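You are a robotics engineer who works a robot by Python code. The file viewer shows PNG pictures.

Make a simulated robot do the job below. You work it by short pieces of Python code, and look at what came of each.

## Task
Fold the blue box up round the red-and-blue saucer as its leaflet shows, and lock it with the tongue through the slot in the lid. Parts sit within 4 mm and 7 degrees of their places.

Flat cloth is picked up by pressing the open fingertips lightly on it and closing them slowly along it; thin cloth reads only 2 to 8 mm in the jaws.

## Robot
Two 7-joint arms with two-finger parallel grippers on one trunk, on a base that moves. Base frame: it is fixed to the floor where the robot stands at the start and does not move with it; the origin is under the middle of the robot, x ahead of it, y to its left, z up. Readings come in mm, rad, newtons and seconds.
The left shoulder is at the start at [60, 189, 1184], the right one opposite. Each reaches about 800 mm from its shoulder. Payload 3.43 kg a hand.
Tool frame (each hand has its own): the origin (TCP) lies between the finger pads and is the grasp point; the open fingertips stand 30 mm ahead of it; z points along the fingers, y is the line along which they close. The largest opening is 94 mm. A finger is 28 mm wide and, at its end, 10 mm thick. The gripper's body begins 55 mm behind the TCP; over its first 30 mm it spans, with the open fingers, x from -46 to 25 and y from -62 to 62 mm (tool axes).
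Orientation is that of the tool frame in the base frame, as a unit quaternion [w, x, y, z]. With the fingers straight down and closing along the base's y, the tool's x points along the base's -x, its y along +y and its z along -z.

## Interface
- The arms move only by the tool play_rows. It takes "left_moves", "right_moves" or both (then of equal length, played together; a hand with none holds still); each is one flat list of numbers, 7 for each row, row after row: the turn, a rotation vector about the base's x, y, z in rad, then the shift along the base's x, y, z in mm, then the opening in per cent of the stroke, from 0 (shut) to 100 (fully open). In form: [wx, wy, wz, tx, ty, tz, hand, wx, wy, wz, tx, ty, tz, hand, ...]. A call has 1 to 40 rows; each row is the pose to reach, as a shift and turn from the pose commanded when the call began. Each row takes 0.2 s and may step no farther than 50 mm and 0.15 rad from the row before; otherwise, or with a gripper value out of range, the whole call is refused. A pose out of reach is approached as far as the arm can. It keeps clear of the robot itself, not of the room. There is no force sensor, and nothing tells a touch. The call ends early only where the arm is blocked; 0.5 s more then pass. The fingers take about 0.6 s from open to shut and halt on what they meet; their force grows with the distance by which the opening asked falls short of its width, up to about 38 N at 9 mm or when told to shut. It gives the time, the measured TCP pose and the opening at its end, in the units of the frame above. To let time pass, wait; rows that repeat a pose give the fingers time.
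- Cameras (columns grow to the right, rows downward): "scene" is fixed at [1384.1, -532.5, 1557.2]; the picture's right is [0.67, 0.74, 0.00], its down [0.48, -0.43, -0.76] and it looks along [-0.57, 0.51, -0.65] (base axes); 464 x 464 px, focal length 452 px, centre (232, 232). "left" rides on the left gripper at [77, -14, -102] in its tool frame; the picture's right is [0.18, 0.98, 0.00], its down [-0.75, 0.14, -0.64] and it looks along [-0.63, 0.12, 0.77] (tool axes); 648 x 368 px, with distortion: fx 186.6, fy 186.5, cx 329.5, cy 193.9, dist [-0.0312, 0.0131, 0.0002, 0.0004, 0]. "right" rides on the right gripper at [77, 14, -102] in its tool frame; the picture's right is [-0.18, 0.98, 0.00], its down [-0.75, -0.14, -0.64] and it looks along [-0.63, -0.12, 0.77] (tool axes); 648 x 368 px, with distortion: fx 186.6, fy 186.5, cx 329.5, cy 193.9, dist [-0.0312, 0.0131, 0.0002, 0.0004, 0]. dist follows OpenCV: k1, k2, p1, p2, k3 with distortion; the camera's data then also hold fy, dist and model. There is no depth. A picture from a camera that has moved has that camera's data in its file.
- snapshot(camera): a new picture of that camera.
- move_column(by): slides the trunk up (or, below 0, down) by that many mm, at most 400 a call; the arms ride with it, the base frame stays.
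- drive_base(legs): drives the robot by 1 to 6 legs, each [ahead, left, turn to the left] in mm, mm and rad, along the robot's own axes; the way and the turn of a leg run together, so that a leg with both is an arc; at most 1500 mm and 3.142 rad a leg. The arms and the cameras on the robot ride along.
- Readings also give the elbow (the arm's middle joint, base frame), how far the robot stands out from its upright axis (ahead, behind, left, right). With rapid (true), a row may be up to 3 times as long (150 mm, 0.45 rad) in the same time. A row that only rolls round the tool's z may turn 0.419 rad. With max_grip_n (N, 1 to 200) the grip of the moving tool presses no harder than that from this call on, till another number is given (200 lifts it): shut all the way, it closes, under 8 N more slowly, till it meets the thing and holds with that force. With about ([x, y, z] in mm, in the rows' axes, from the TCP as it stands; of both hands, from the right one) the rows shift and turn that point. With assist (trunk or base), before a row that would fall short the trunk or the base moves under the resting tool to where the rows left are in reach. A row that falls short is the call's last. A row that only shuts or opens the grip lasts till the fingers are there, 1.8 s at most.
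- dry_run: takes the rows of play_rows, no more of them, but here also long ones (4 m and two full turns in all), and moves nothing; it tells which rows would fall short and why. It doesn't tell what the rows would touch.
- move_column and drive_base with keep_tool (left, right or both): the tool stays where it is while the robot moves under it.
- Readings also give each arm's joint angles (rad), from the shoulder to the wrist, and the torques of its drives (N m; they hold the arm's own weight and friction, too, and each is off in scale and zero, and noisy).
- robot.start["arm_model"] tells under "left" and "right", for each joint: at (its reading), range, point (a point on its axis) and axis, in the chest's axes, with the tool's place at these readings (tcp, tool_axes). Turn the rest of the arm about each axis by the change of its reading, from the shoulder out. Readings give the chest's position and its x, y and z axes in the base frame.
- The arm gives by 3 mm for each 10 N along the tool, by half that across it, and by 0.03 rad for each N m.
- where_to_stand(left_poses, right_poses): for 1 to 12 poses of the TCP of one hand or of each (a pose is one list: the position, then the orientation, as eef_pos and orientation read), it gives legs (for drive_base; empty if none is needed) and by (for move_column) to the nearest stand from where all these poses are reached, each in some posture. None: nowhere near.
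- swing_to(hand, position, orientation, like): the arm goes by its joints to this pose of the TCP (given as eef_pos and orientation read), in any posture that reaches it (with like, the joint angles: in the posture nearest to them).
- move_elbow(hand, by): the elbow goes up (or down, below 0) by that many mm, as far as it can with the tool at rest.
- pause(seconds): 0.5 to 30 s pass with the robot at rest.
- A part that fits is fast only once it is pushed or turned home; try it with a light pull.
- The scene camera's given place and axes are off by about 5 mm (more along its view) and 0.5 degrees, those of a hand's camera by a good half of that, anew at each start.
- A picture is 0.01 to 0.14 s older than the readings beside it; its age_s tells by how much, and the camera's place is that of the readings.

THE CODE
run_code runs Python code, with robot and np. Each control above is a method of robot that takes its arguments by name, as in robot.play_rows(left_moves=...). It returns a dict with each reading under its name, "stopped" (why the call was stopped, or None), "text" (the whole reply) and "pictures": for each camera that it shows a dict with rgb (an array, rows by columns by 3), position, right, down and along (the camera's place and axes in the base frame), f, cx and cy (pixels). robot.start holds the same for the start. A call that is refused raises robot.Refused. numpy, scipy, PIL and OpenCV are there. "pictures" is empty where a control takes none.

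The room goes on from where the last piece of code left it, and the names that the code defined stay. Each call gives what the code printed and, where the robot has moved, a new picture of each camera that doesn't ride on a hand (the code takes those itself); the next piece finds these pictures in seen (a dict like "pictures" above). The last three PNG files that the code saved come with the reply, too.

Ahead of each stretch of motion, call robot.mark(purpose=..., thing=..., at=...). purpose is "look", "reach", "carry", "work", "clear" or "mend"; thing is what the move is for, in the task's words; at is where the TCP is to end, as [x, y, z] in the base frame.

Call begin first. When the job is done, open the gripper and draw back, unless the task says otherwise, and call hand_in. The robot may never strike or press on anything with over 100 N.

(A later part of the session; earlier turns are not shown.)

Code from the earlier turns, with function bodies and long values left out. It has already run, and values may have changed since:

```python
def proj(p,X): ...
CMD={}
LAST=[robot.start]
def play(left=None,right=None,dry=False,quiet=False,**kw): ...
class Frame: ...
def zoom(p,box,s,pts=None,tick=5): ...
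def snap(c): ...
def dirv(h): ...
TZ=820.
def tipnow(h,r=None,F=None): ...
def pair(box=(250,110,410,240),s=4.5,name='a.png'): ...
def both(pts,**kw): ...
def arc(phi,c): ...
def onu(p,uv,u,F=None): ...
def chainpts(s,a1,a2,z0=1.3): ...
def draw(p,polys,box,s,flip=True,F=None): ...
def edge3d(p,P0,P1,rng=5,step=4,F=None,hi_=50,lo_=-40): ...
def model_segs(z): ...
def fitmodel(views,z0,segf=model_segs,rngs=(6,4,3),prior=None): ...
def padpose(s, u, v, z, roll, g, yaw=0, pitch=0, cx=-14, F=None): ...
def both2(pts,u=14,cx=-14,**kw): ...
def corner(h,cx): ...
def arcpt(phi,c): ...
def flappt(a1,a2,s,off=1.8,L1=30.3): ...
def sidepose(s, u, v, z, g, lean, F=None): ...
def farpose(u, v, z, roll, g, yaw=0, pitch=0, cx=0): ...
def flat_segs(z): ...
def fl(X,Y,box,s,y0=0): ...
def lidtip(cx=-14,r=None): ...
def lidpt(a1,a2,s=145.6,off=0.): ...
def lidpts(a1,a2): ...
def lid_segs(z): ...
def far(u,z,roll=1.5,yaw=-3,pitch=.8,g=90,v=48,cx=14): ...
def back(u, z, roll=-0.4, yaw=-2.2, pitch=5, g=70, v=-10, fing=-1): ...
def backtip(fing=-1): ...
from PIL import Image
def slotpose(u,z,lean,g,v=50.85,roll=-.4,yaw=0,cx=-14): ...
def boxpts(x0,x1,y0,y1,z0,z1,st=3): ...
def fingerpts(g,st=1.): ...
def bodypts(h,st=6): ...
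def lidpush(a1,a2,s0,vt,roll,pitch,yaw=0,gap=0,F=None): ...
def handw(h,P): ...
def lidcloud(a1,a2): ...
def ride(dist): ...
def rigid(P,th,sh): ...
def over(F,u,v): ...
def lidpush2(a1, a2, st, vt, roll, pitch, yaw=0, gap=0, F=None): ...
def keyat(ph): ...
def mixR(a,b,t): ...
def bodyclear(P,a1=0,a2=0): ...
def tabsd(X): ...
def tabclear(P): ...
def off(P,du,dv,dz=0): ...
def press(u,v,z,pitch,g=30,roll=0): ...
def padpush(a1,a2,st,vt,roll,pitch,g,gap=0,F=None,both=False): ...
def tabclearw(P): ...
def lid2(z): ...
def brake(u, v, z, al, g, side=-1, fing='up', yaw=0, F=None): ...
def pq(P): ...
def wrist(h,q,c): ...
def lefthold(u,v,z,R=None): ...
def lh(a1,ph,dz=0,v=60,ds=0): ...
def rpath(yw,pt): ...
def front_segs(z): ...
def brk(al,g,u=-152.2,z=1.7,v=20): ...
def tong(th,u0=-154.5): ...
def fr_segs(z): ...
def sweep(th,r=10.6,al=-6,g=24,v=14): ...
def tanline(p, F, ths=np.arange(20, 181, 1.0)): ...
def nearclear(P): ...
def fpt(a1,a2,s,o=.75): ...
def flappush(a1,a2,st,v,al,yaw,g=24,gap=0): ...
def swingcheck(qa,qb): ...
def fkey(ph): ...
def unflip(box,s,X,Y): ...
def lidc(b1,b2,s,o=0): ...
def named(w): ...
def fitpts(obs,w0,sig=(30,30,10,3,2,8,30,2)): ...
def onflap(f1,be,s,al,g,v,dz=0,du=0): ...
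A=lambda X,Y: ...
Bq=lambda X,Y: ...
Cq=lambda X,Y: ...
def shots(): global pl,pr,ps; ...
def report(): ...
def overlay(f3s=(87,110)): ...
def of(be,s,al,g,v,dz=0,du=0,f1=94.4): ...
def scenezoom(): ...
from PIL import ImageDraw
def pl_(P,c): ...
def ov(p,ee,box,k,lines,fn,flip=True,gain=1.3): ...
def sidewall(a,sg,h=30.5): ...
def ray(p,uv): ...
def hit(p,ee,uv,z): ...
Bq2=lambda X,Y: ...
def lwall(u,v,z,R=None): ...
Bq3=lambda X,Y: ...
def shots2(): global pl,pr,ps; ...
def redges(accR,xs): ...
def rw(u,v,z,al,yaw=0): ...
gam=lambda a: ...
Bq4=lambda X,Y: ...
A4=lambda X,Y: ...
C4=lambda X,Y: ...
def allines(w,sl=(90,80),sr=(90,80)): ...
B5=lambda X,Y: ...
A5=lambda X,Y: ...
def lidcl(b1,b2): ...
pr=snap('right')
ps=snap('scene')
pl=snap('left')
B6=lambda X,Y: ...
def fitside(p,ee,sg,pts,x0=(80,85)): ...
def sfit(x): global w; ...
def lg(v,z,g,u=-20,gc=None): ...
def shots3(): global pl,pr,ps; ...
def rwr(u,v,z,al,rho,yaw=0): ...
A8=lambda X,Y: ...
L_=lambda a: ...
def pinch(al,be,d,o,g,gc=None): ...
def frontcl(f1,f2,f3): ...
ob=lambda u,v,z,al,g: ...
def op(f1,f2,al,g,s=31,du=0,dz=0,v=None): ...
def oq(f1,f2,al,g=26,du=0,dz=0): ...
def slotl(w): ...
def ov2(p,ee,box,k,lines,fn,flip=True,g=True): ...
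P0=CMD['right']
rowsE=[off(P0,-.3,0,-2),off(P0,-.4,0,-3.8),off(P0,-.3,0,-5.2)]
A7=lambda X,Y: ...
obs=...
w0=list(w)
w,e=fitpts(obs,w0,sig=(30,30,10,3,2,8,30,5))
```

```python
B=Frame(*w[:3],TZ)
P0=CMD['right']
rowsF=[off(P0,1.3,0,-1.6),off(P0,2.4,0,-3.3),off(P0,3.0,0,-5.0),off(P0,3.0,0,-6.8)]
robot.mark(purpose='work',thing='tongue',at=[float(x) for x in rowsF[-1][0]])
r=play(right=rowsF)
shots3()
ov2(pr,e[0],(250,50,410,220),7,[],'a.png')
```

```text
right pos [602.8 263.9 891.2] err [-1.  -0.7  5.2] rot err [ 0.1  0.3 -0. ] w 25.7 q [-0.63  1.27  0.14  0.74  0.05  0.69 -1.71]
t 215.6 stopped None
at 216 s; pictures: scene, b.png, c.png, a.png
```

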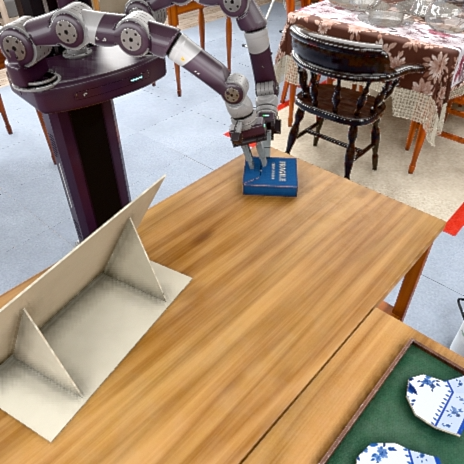

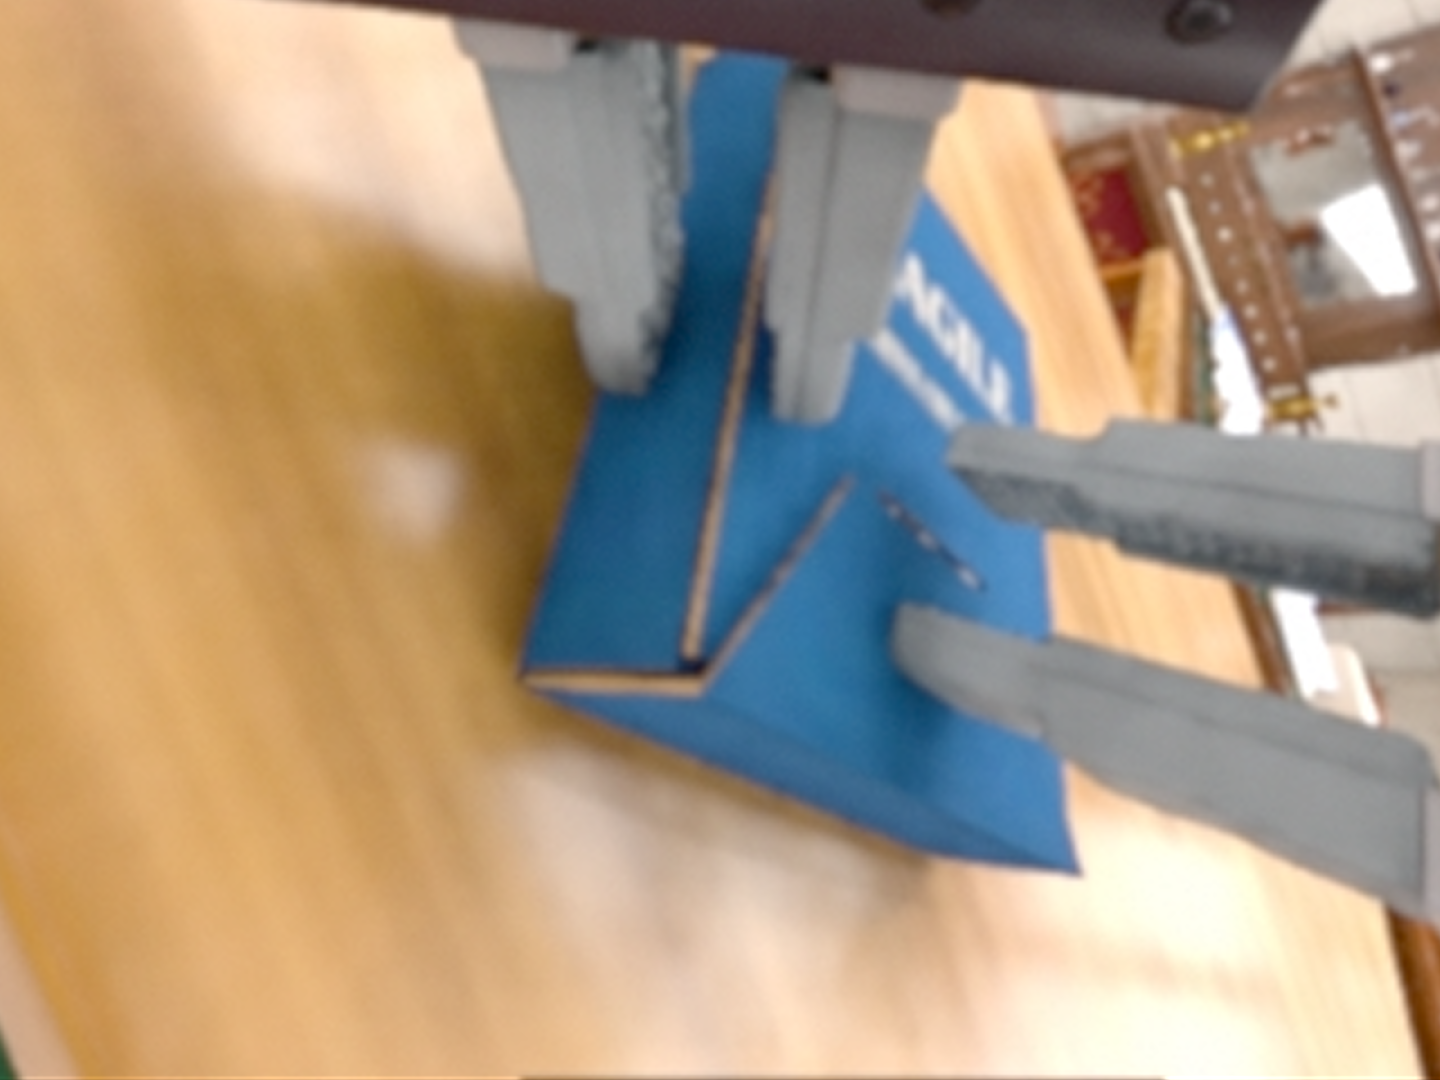

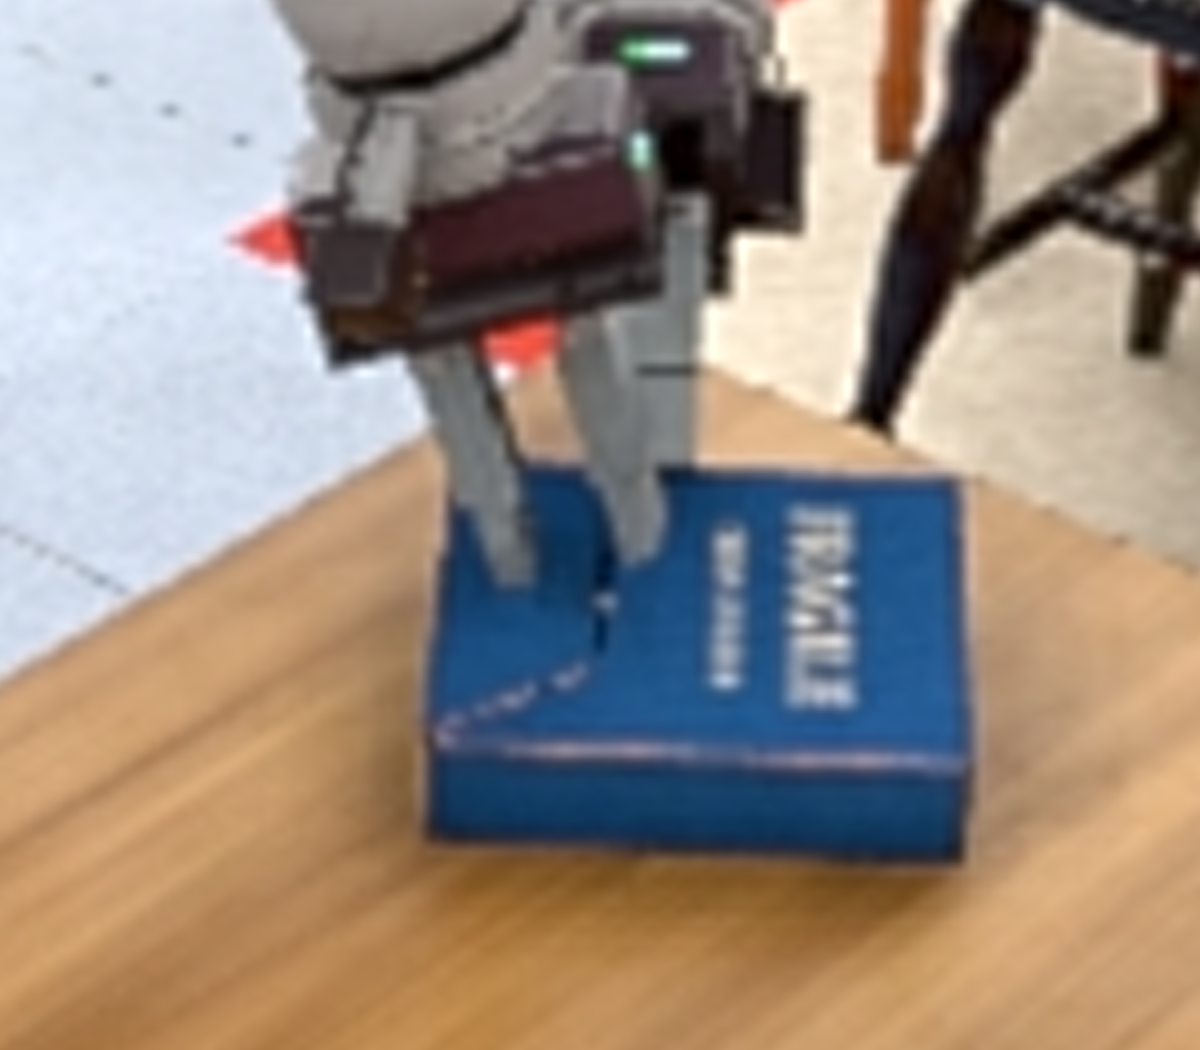

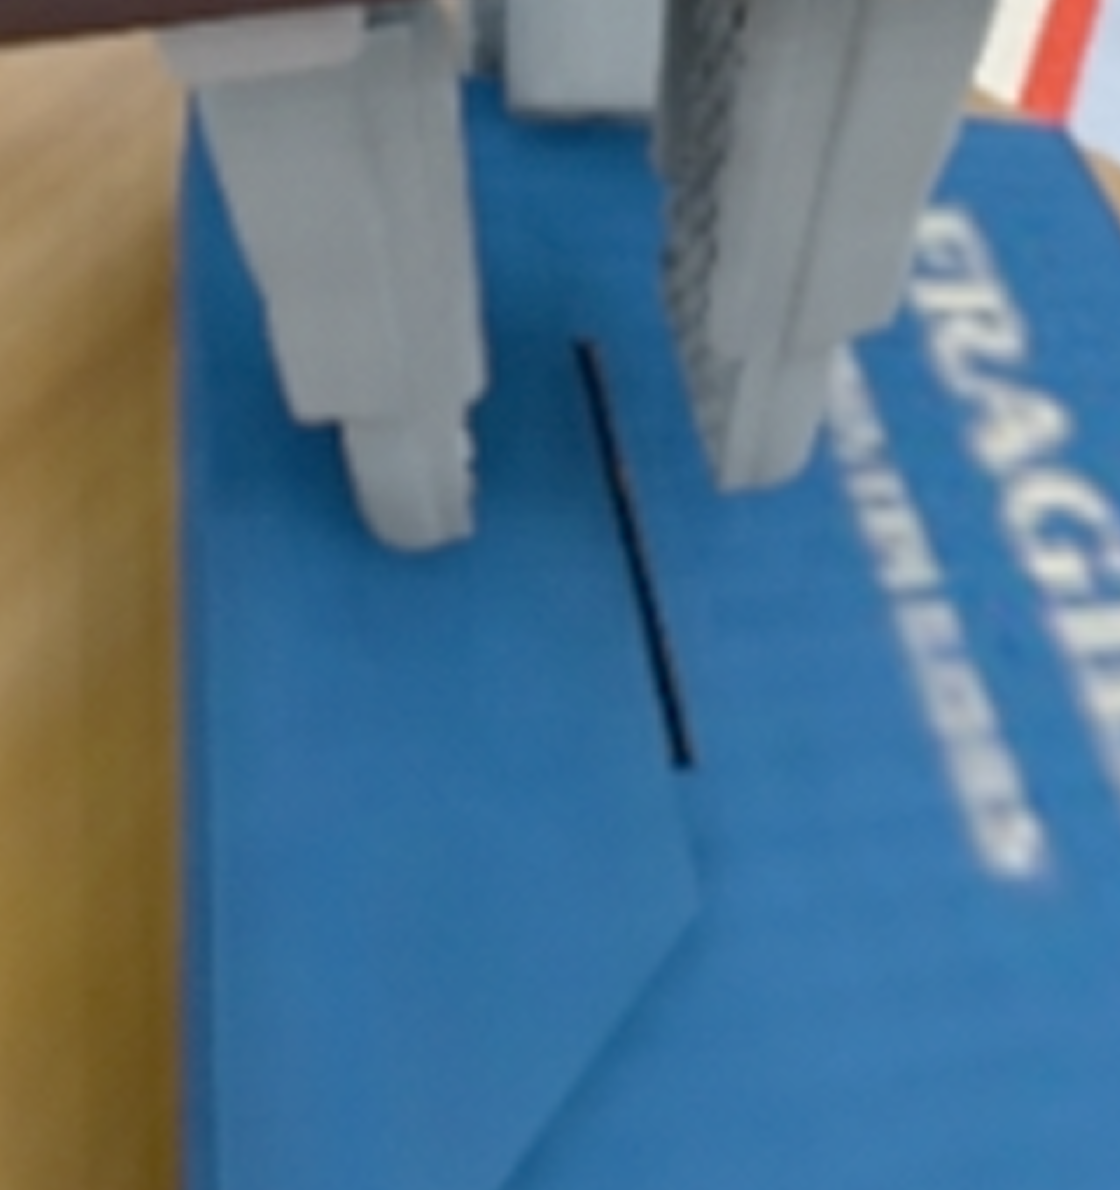

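```python
obs=[(pr,dict(lfl=A7(1064,124),fcr=A7(702,905),sfr=A7(697,768),sfl=A7(596,341))),
 (pl,dict(bfl=B6(522,680),frl=B6(702,686),fcl=B6(852,477),frr=B6(1081,874),lnl=B6(690,657))),
 (ps,dict(fcr=C4(590,668),frr=C4(430,735),lfr=C4(969,767),lfl=C4(961,480),bbr=C4(962,860),bfr=C4(425,838)))]
w0=list(w);w0[5:8]=[89,90,87]
w,e=fitpts(obs,w0,sig=(30,30,10,3,2,8,30,5));report()
ov2(pr,e[0],(250,50,410,220),7,allines(w)[:2]+slotl(w),'a.png')
ov2(pl,e[1],(230,30,400,170),8,allines(w)[:2]+slotl(w),'b.png')
r=LAST[0]
for k in r:
    if k not in('text','pictures'): print(k,np.round(r[k],2) if not isinstance(r[k],(str,type(None),dict)) else r[k])
print(np.array(r['left_eef_pos'])-CMD['left'][0])
```

```text
[643.6 286.2  43.   92.4  88.1  89.   91.6  87. ] [-0.6 -0.3 -0.2  0.6  0.8  1.1 -0.  -0.4 -0.1]
[ 0.2  0.1 -0.2  0.1 -0.1 -0.1  0.6 -0.1  0.8  0.2 -0.6  0.1 -0.1 -0.1
 -0.  -0.1 -0.1  0.2  0.3  0.6 -1.  -0.2  0.5 -0.7 -0.4 -0.5  0.6  0.8
 -0.5  0.3]
beta -0.7 {'sfl': array([-27.,  27.,  33.]), 'snl': array([-33.,  27.,  33.]), 'ttl': array([-30.1,  20. ,  19.6]), 'trl': array([-30.7,  25.5,  34.7]), 'frl': array([-75.6,  74.7,  35.2])}
pad tips [[-49.4  11.9  39. ]
 [-24.8  11.8  46.4]]
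stopped None
time 215.6
left_eef_pos [563.6 344.8 861.8]
left_orientation [ 0.18 -0.32  0.83 -0.42]
left_gripper_width 20.5
left_joint angles [ 0.51  0.97  0.53  1.39 -1.5  -0.91  1.84]
left_joint torques [  0.51 -13.95  -3.42  -0.86  -0.3    1.05  -0.01]
left_elbow [ 358.4  413.4 1238.8]
right_eef_pos [602.8 263.9 891.2]
right_orientation [-0.14  0.91 -0.4   0.06]
right_gripper_width 25.7
right_joint angles [-0.63  1.27  0.14  0.74  0.05  0.69 -1.71]
right_joint torques [  1.98 -13.41  -7.88  -3.08  -0.26  -0.41   0.06]
right_elbow [ 364.    77.7 1209.7]
right joints allow a turn about the tool's z of [ 4.71 -1.22]
trunk travel left (down, up) [-741.  249.]
robot x, y, heading [50.4  73.1   0.01]
stands out [596. 256. 443. 279.]
chest position [  49.    78.7 1172. ]
chest axes [[ 1.    0.01 -0.  ]
 [-0.01  1.   -0.  ]
 [ 0.    0.    1.  ]]
[-2.432  1.531  1.089]
at 216 s; pictures: a.png, b.png
```

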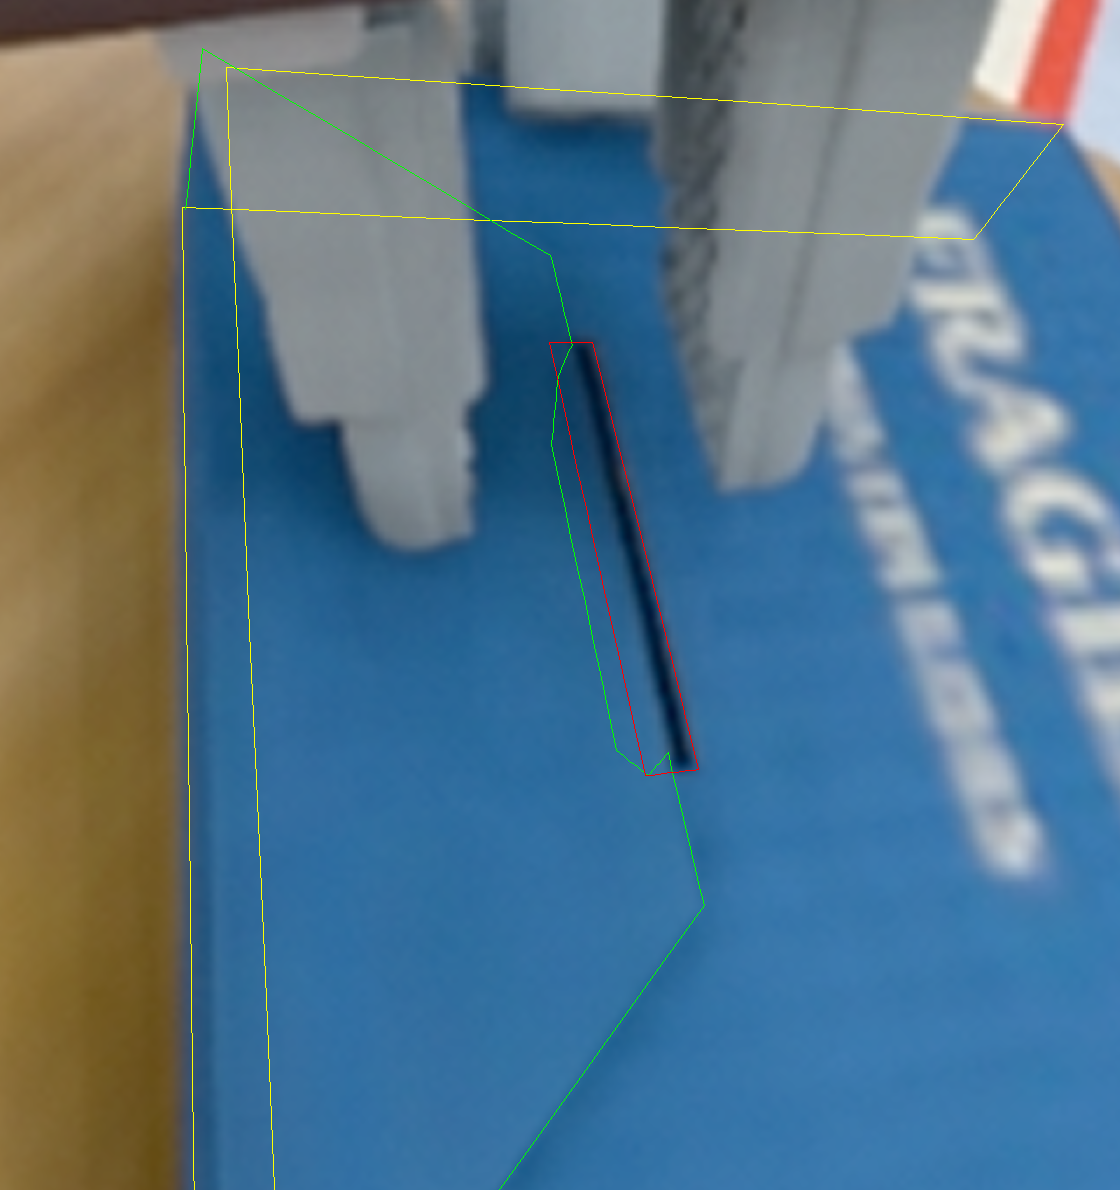

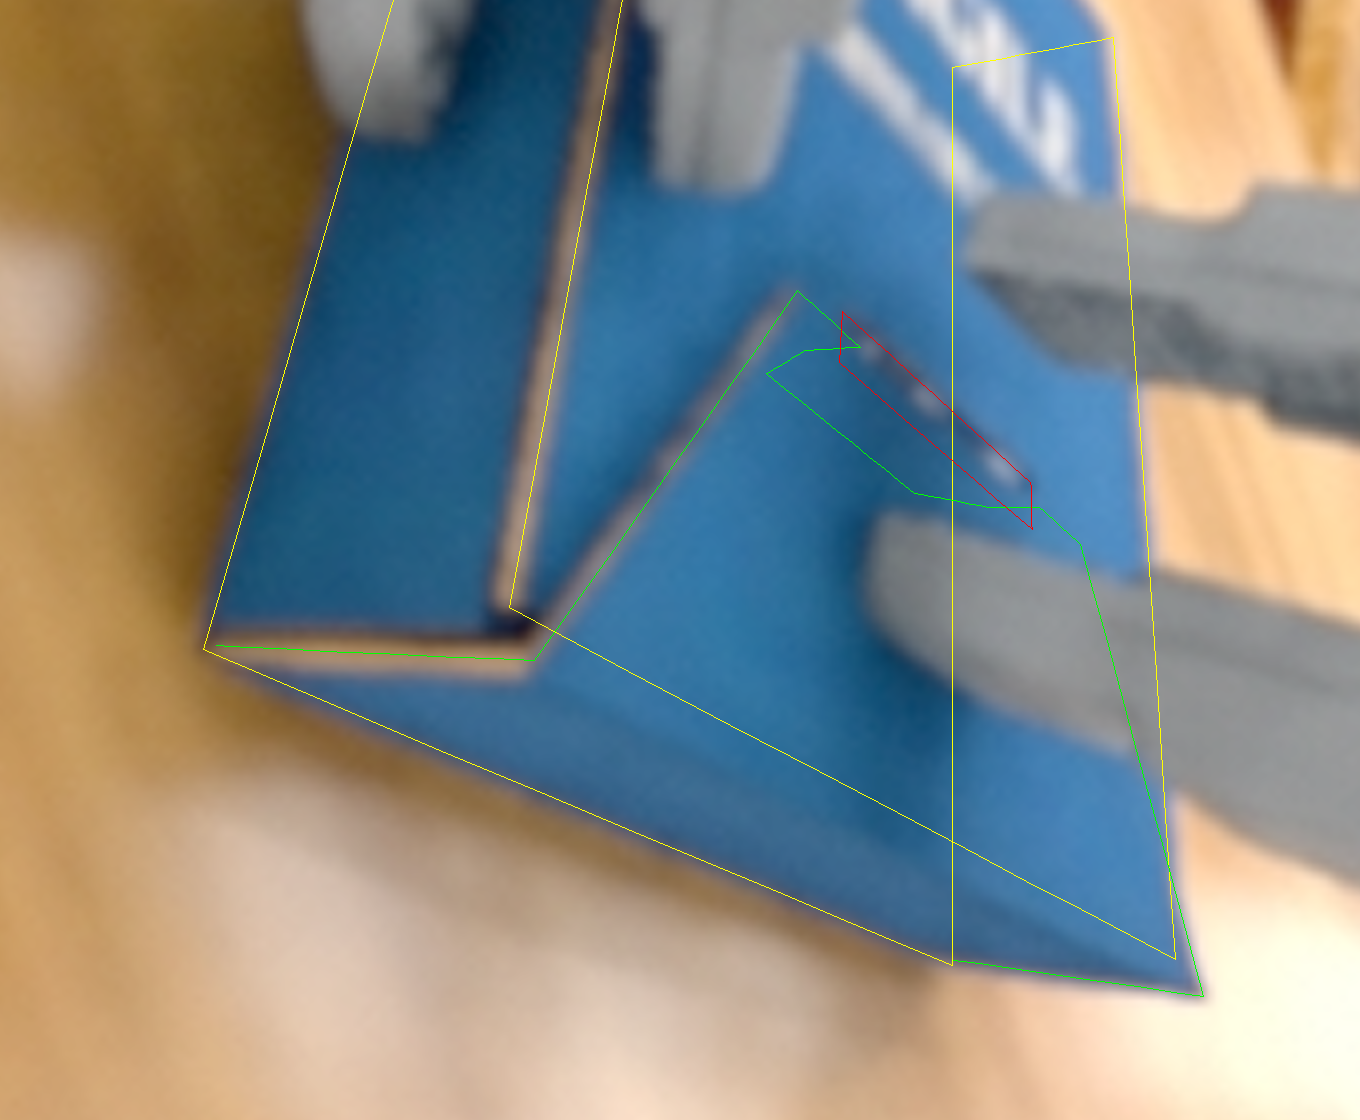

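```python
P0=CMD['right']
rowsG=[off(P0,0,0,-1.8),off(P0,-.2,0,-3.2),off(P0,-.2,0,-3.2),off(P0,0,0,0),off(P0,.2,0,3),off(P0,.2,0,5.5),off(P0,.2,0,8)]
robot.mark(purpose='work',thing='tongue',at=[float(x) for x in rowsG[-1][0]])
r=play(right=rowsG)
shots3()
ov2(pr,e[0],(250,50,410,220),7,[],'a.png')
```

```text
right pos [603.7 263.9 893.4] err [-0.2 -0.8 -0.6] rot err [ 0.   0.2 -0.2] w 25.8 q [-0.63  1.26  0.15  0.75  0.05  0.69 -1.71]
t 217.3 stopped None
at 217 s; pictures: scene, b.png, c.png, a.png
```

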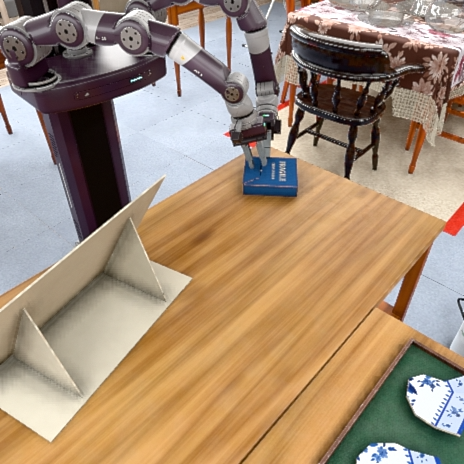

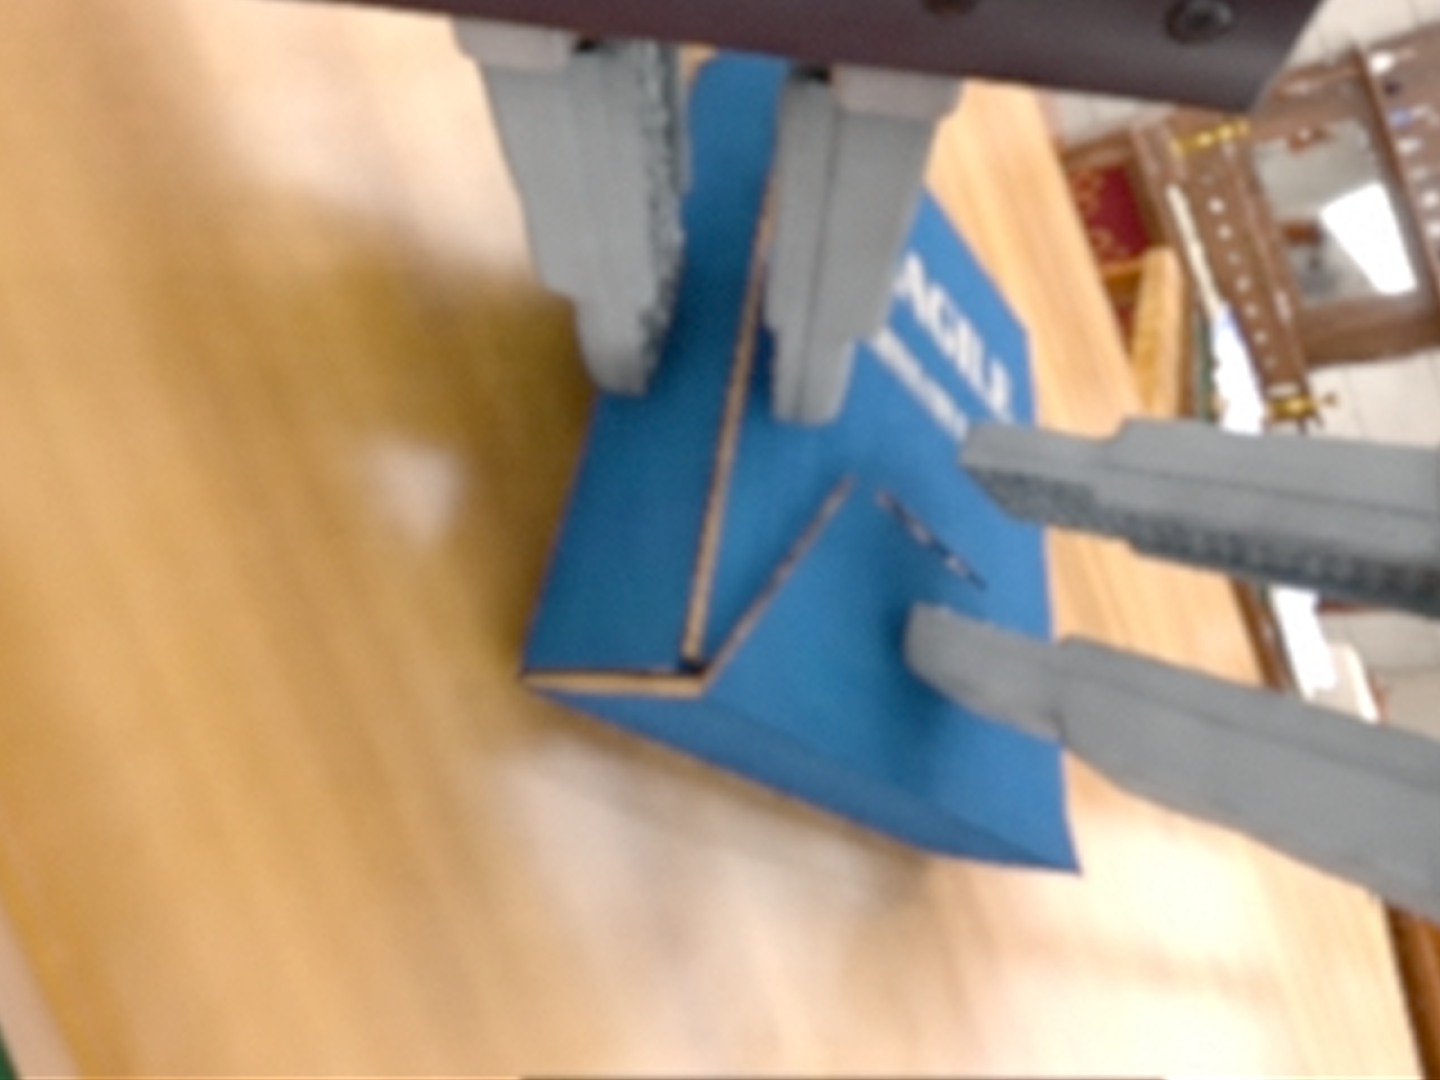

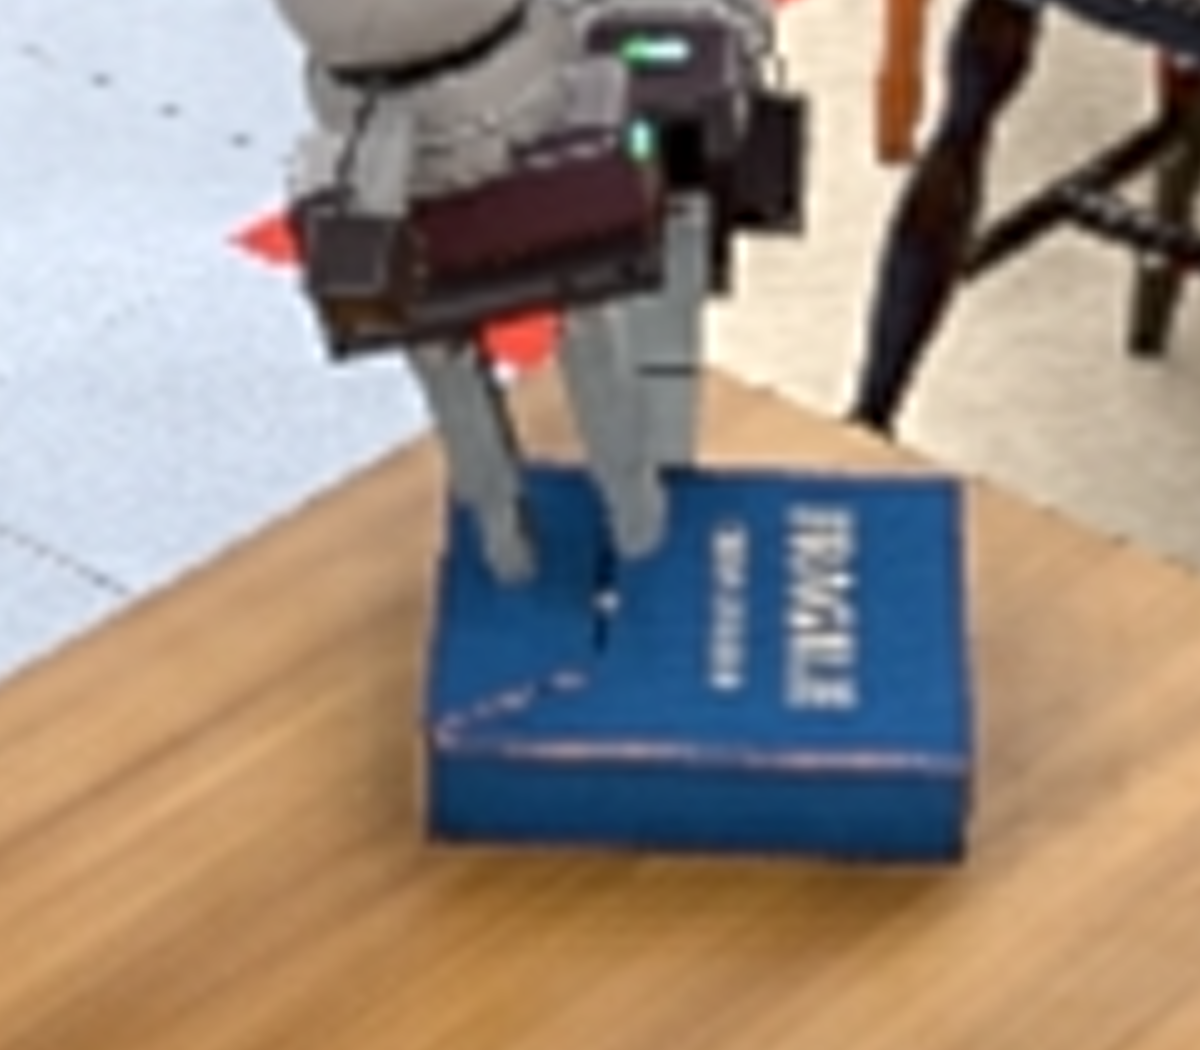

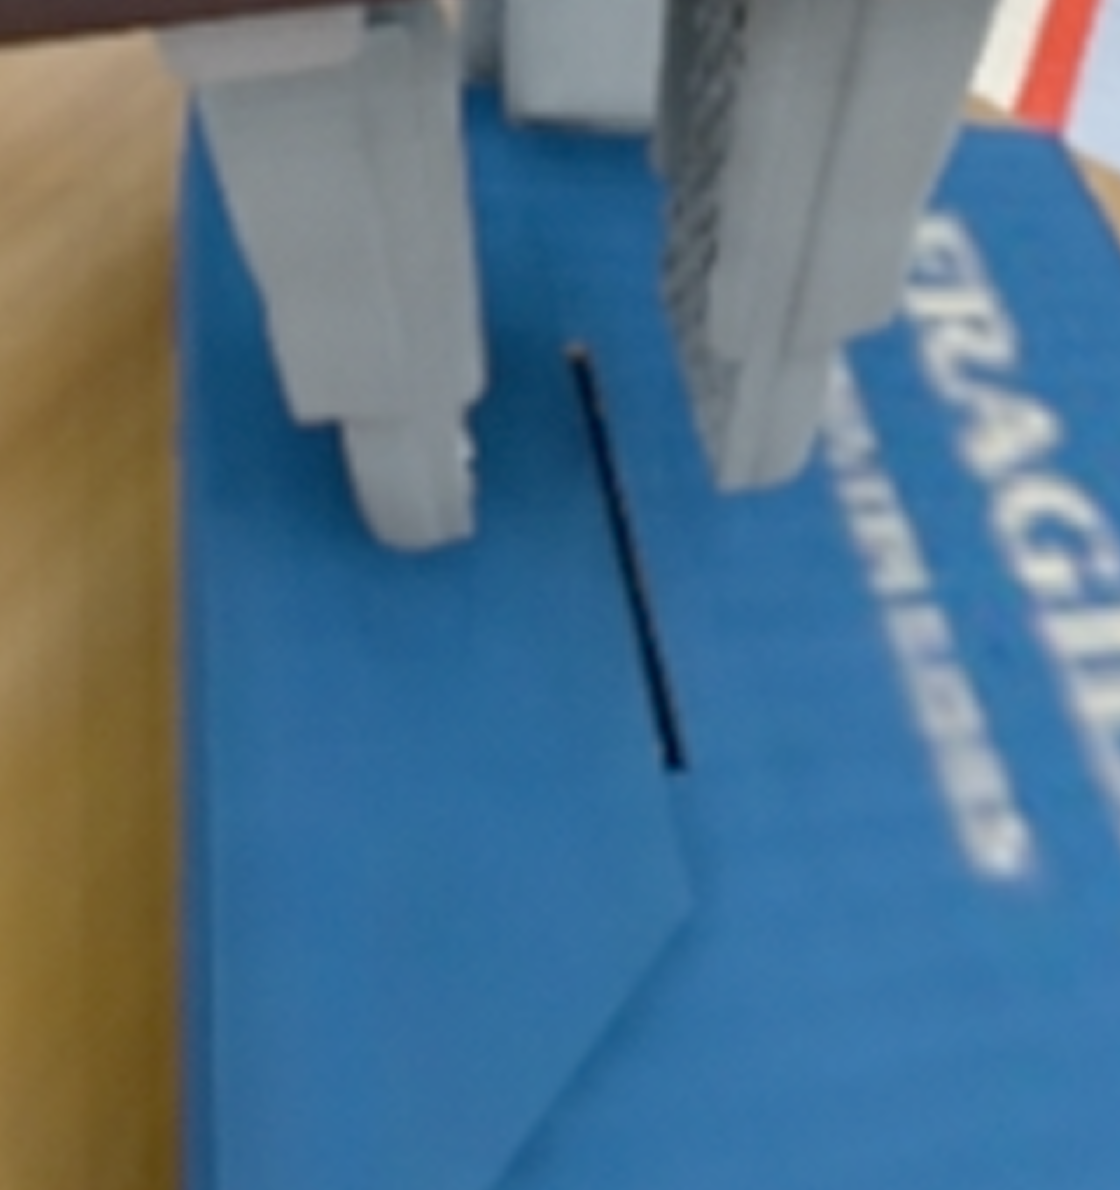

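```python
PL=CMD['left'];ax=PL[1].apply([0,0,-1]);print(B.R.inv().apply(ax))
up=np.array([0,0,1.])
rowsH=[(PL[0]+ax*1.5+up*2,PL[1],20),(PL[0]+ax*4+up*4.5,PL[1],20),(PL[0]+ax*12+up*8,PL[1],20),(PL[0]+ax*28+up*12,PL[1],20),(PL[0]+ax*42+up*15,PL[1],26)]
play(left=rowsH,dry=True)
robot.mark(purpose='clear',thing='lid',at=[float(x) for x in rowsH[-1][0]])
r=play(left=rowsH)
r=robot.pause(seconds=3);LAST[0]=r
shots3()
ov2(pr,e[0],(250,50,410,220),7,[],'a.png')
```

```text
[-0.021  0.809  0.587]
every row is in reach
left pos [540.7 367.8 898.5] err [-1.5  0.3 -1.9] rot err [ 0.4 -0.1  0.3] w 25.9 q [ 0.59  0.84  0.54  1.51 -1.58 -0.92  1.84]
t 218.9 stopped None
at 222 s; pictures: scene, b.png, c.png, a.png
```

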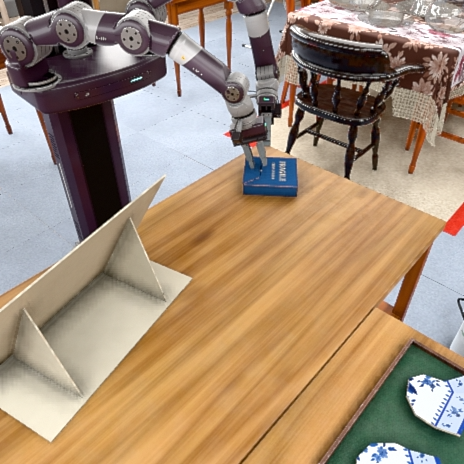

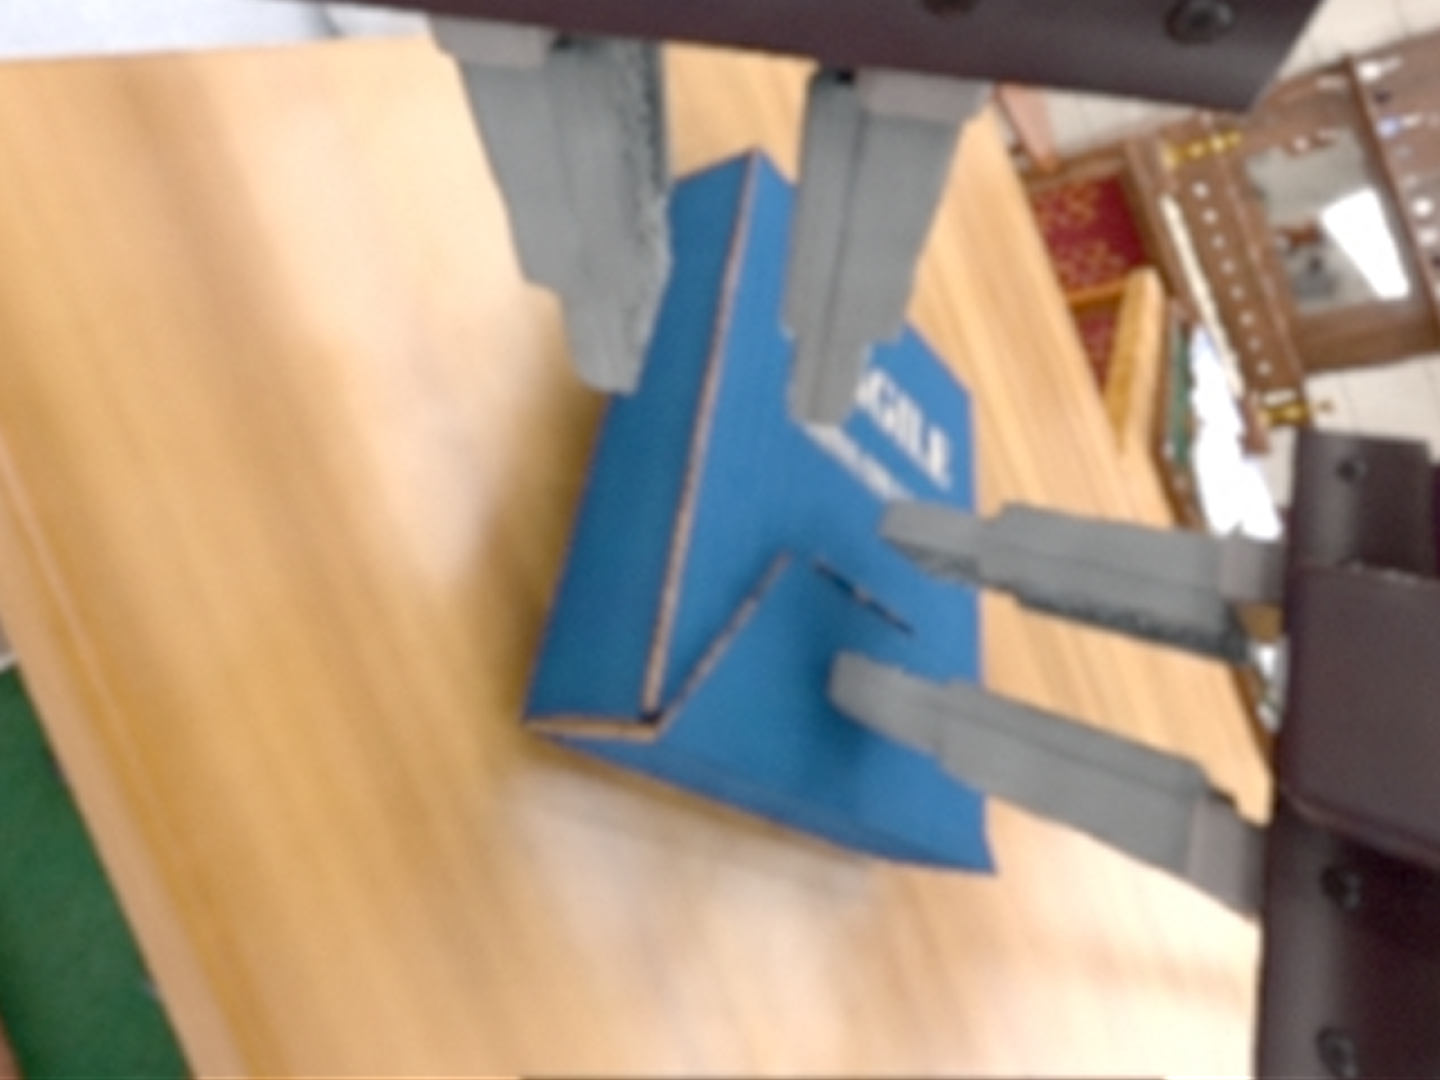

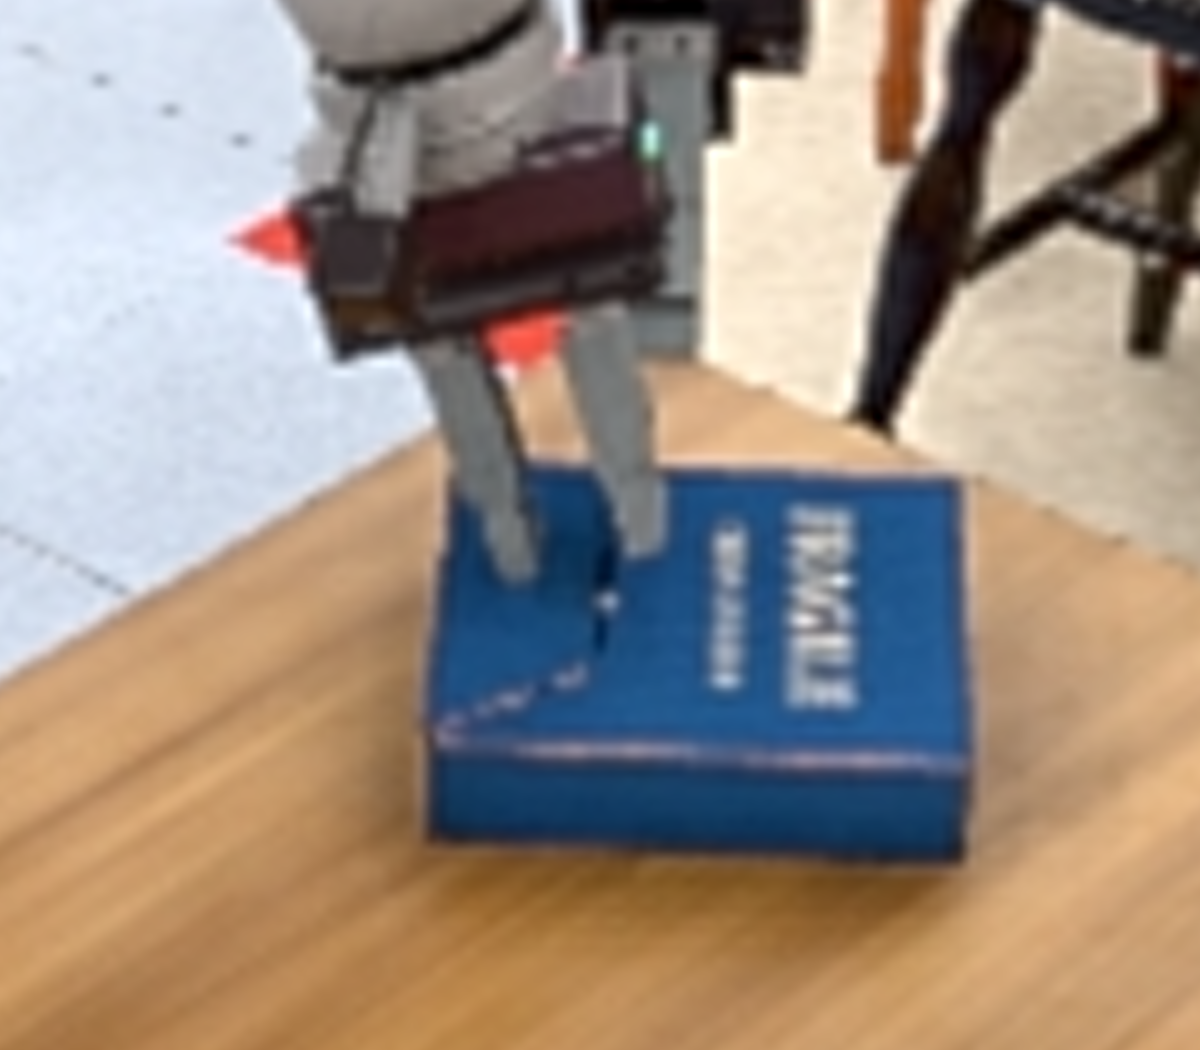

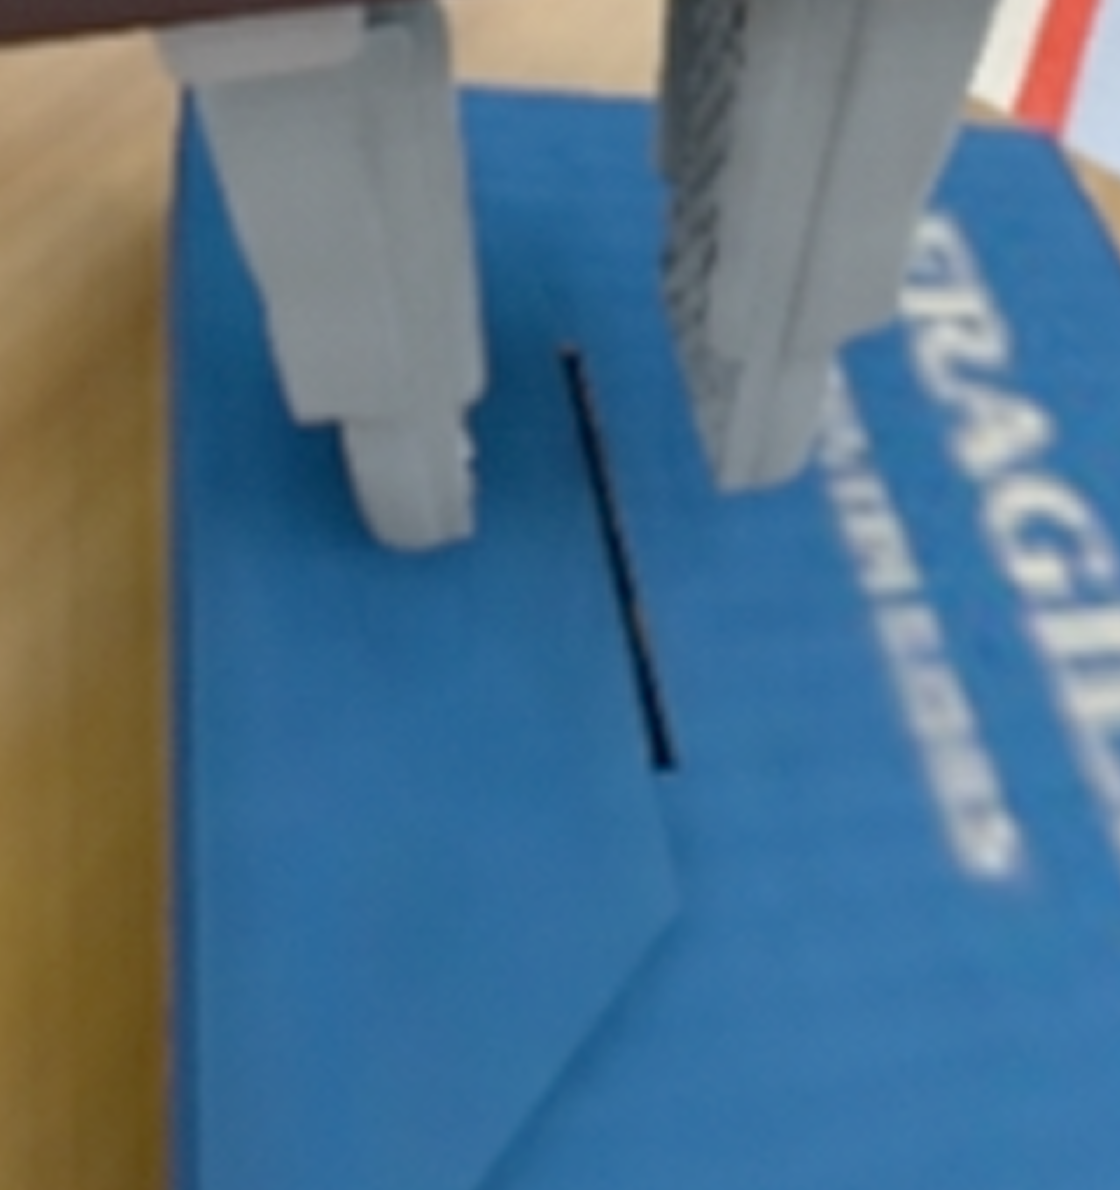

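```python
PR=CMD['right'];PL=CMD['left']
rR=[off(PR,-2,0,12)[:2]+(26,),off(PR,-8,-8,34)[:2]+(32,),off(PR,-20,-28,58)[:2]+(60,),off(PR,-36,-58,78)[:2]+(90,),off(PR,-52,-90,92)[:2]+(94,),off(PR,-62,-112,98)[:2]+(94,)]
rL=[(PL[0]+ax*a+up*b,PL[1],g) for a,b,g in ((6,8,32),(15,22,50),(25,38,72),(34,52,94),(40,62,94),(43,67,94))]
d=play(left=rL,right=rR,dry=True)
if 'every row is in reach' in d['text']:
    robot.mark(purpose='clear',thing='blue box',at=[float(x) for x in rR[-1][0]])
    r=play(left=rL,right=rR)
    r=robot.pause(seconds=2);LAST[0]=r
    pr=snap('right');ps=snap('scene');pl=snap('left')
    def crop(p,k):
        D=named(w);F=Frame(*w[:3],TZ);uv=proj(p,F.w(np.array([D[n] for n in ('bfl','bfr','bbl','bbr','lfl','lfr','frl','frr')])))
        lo=np.floor(uv.min(0)-14).astype(int);hi=np.ceil(uv.max(0)+14).astype(int);return (lo[0],lo[1],hi[0],hi[1])
    bxr,bxl=crop(pr,0),crop(pl,0);print(bxr,bxl)
    ov2(pr,e[0],bxr,7,[],'a.png');ov2(pl,e[1],bxl,7,[],'b.png')
    Image.fromarray(zoom(ps,(225,140,315,210),14,None,0)).save('c.png')
```

```text
every row is in reach
left pos [518.8 393.4 994.1] err [1.  1.1 1.5] rot err [ 0.3  0.1 -0. ] w 93.7 q [ 0.68  0.6   0.45  1.69 -1.77 -0.96  2.01]
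right pos [636.2 140.1 993.3] err [ 1.2 -0.4  1.3] rot err [ 0.   0.2 -0.2] w 93.6 q [-0.4   0.87  0.24  1.05  0.15  0.7  -2.01]
t 223.6 stopped None
(np.int64(238), np.int64(110), np.int64(370), np.int64(227)) (np.int64(294), np.int64(37), np.int64(419), np.int64(192))
at 226 s; pictures: scene, a.png, b.png, c.png
```

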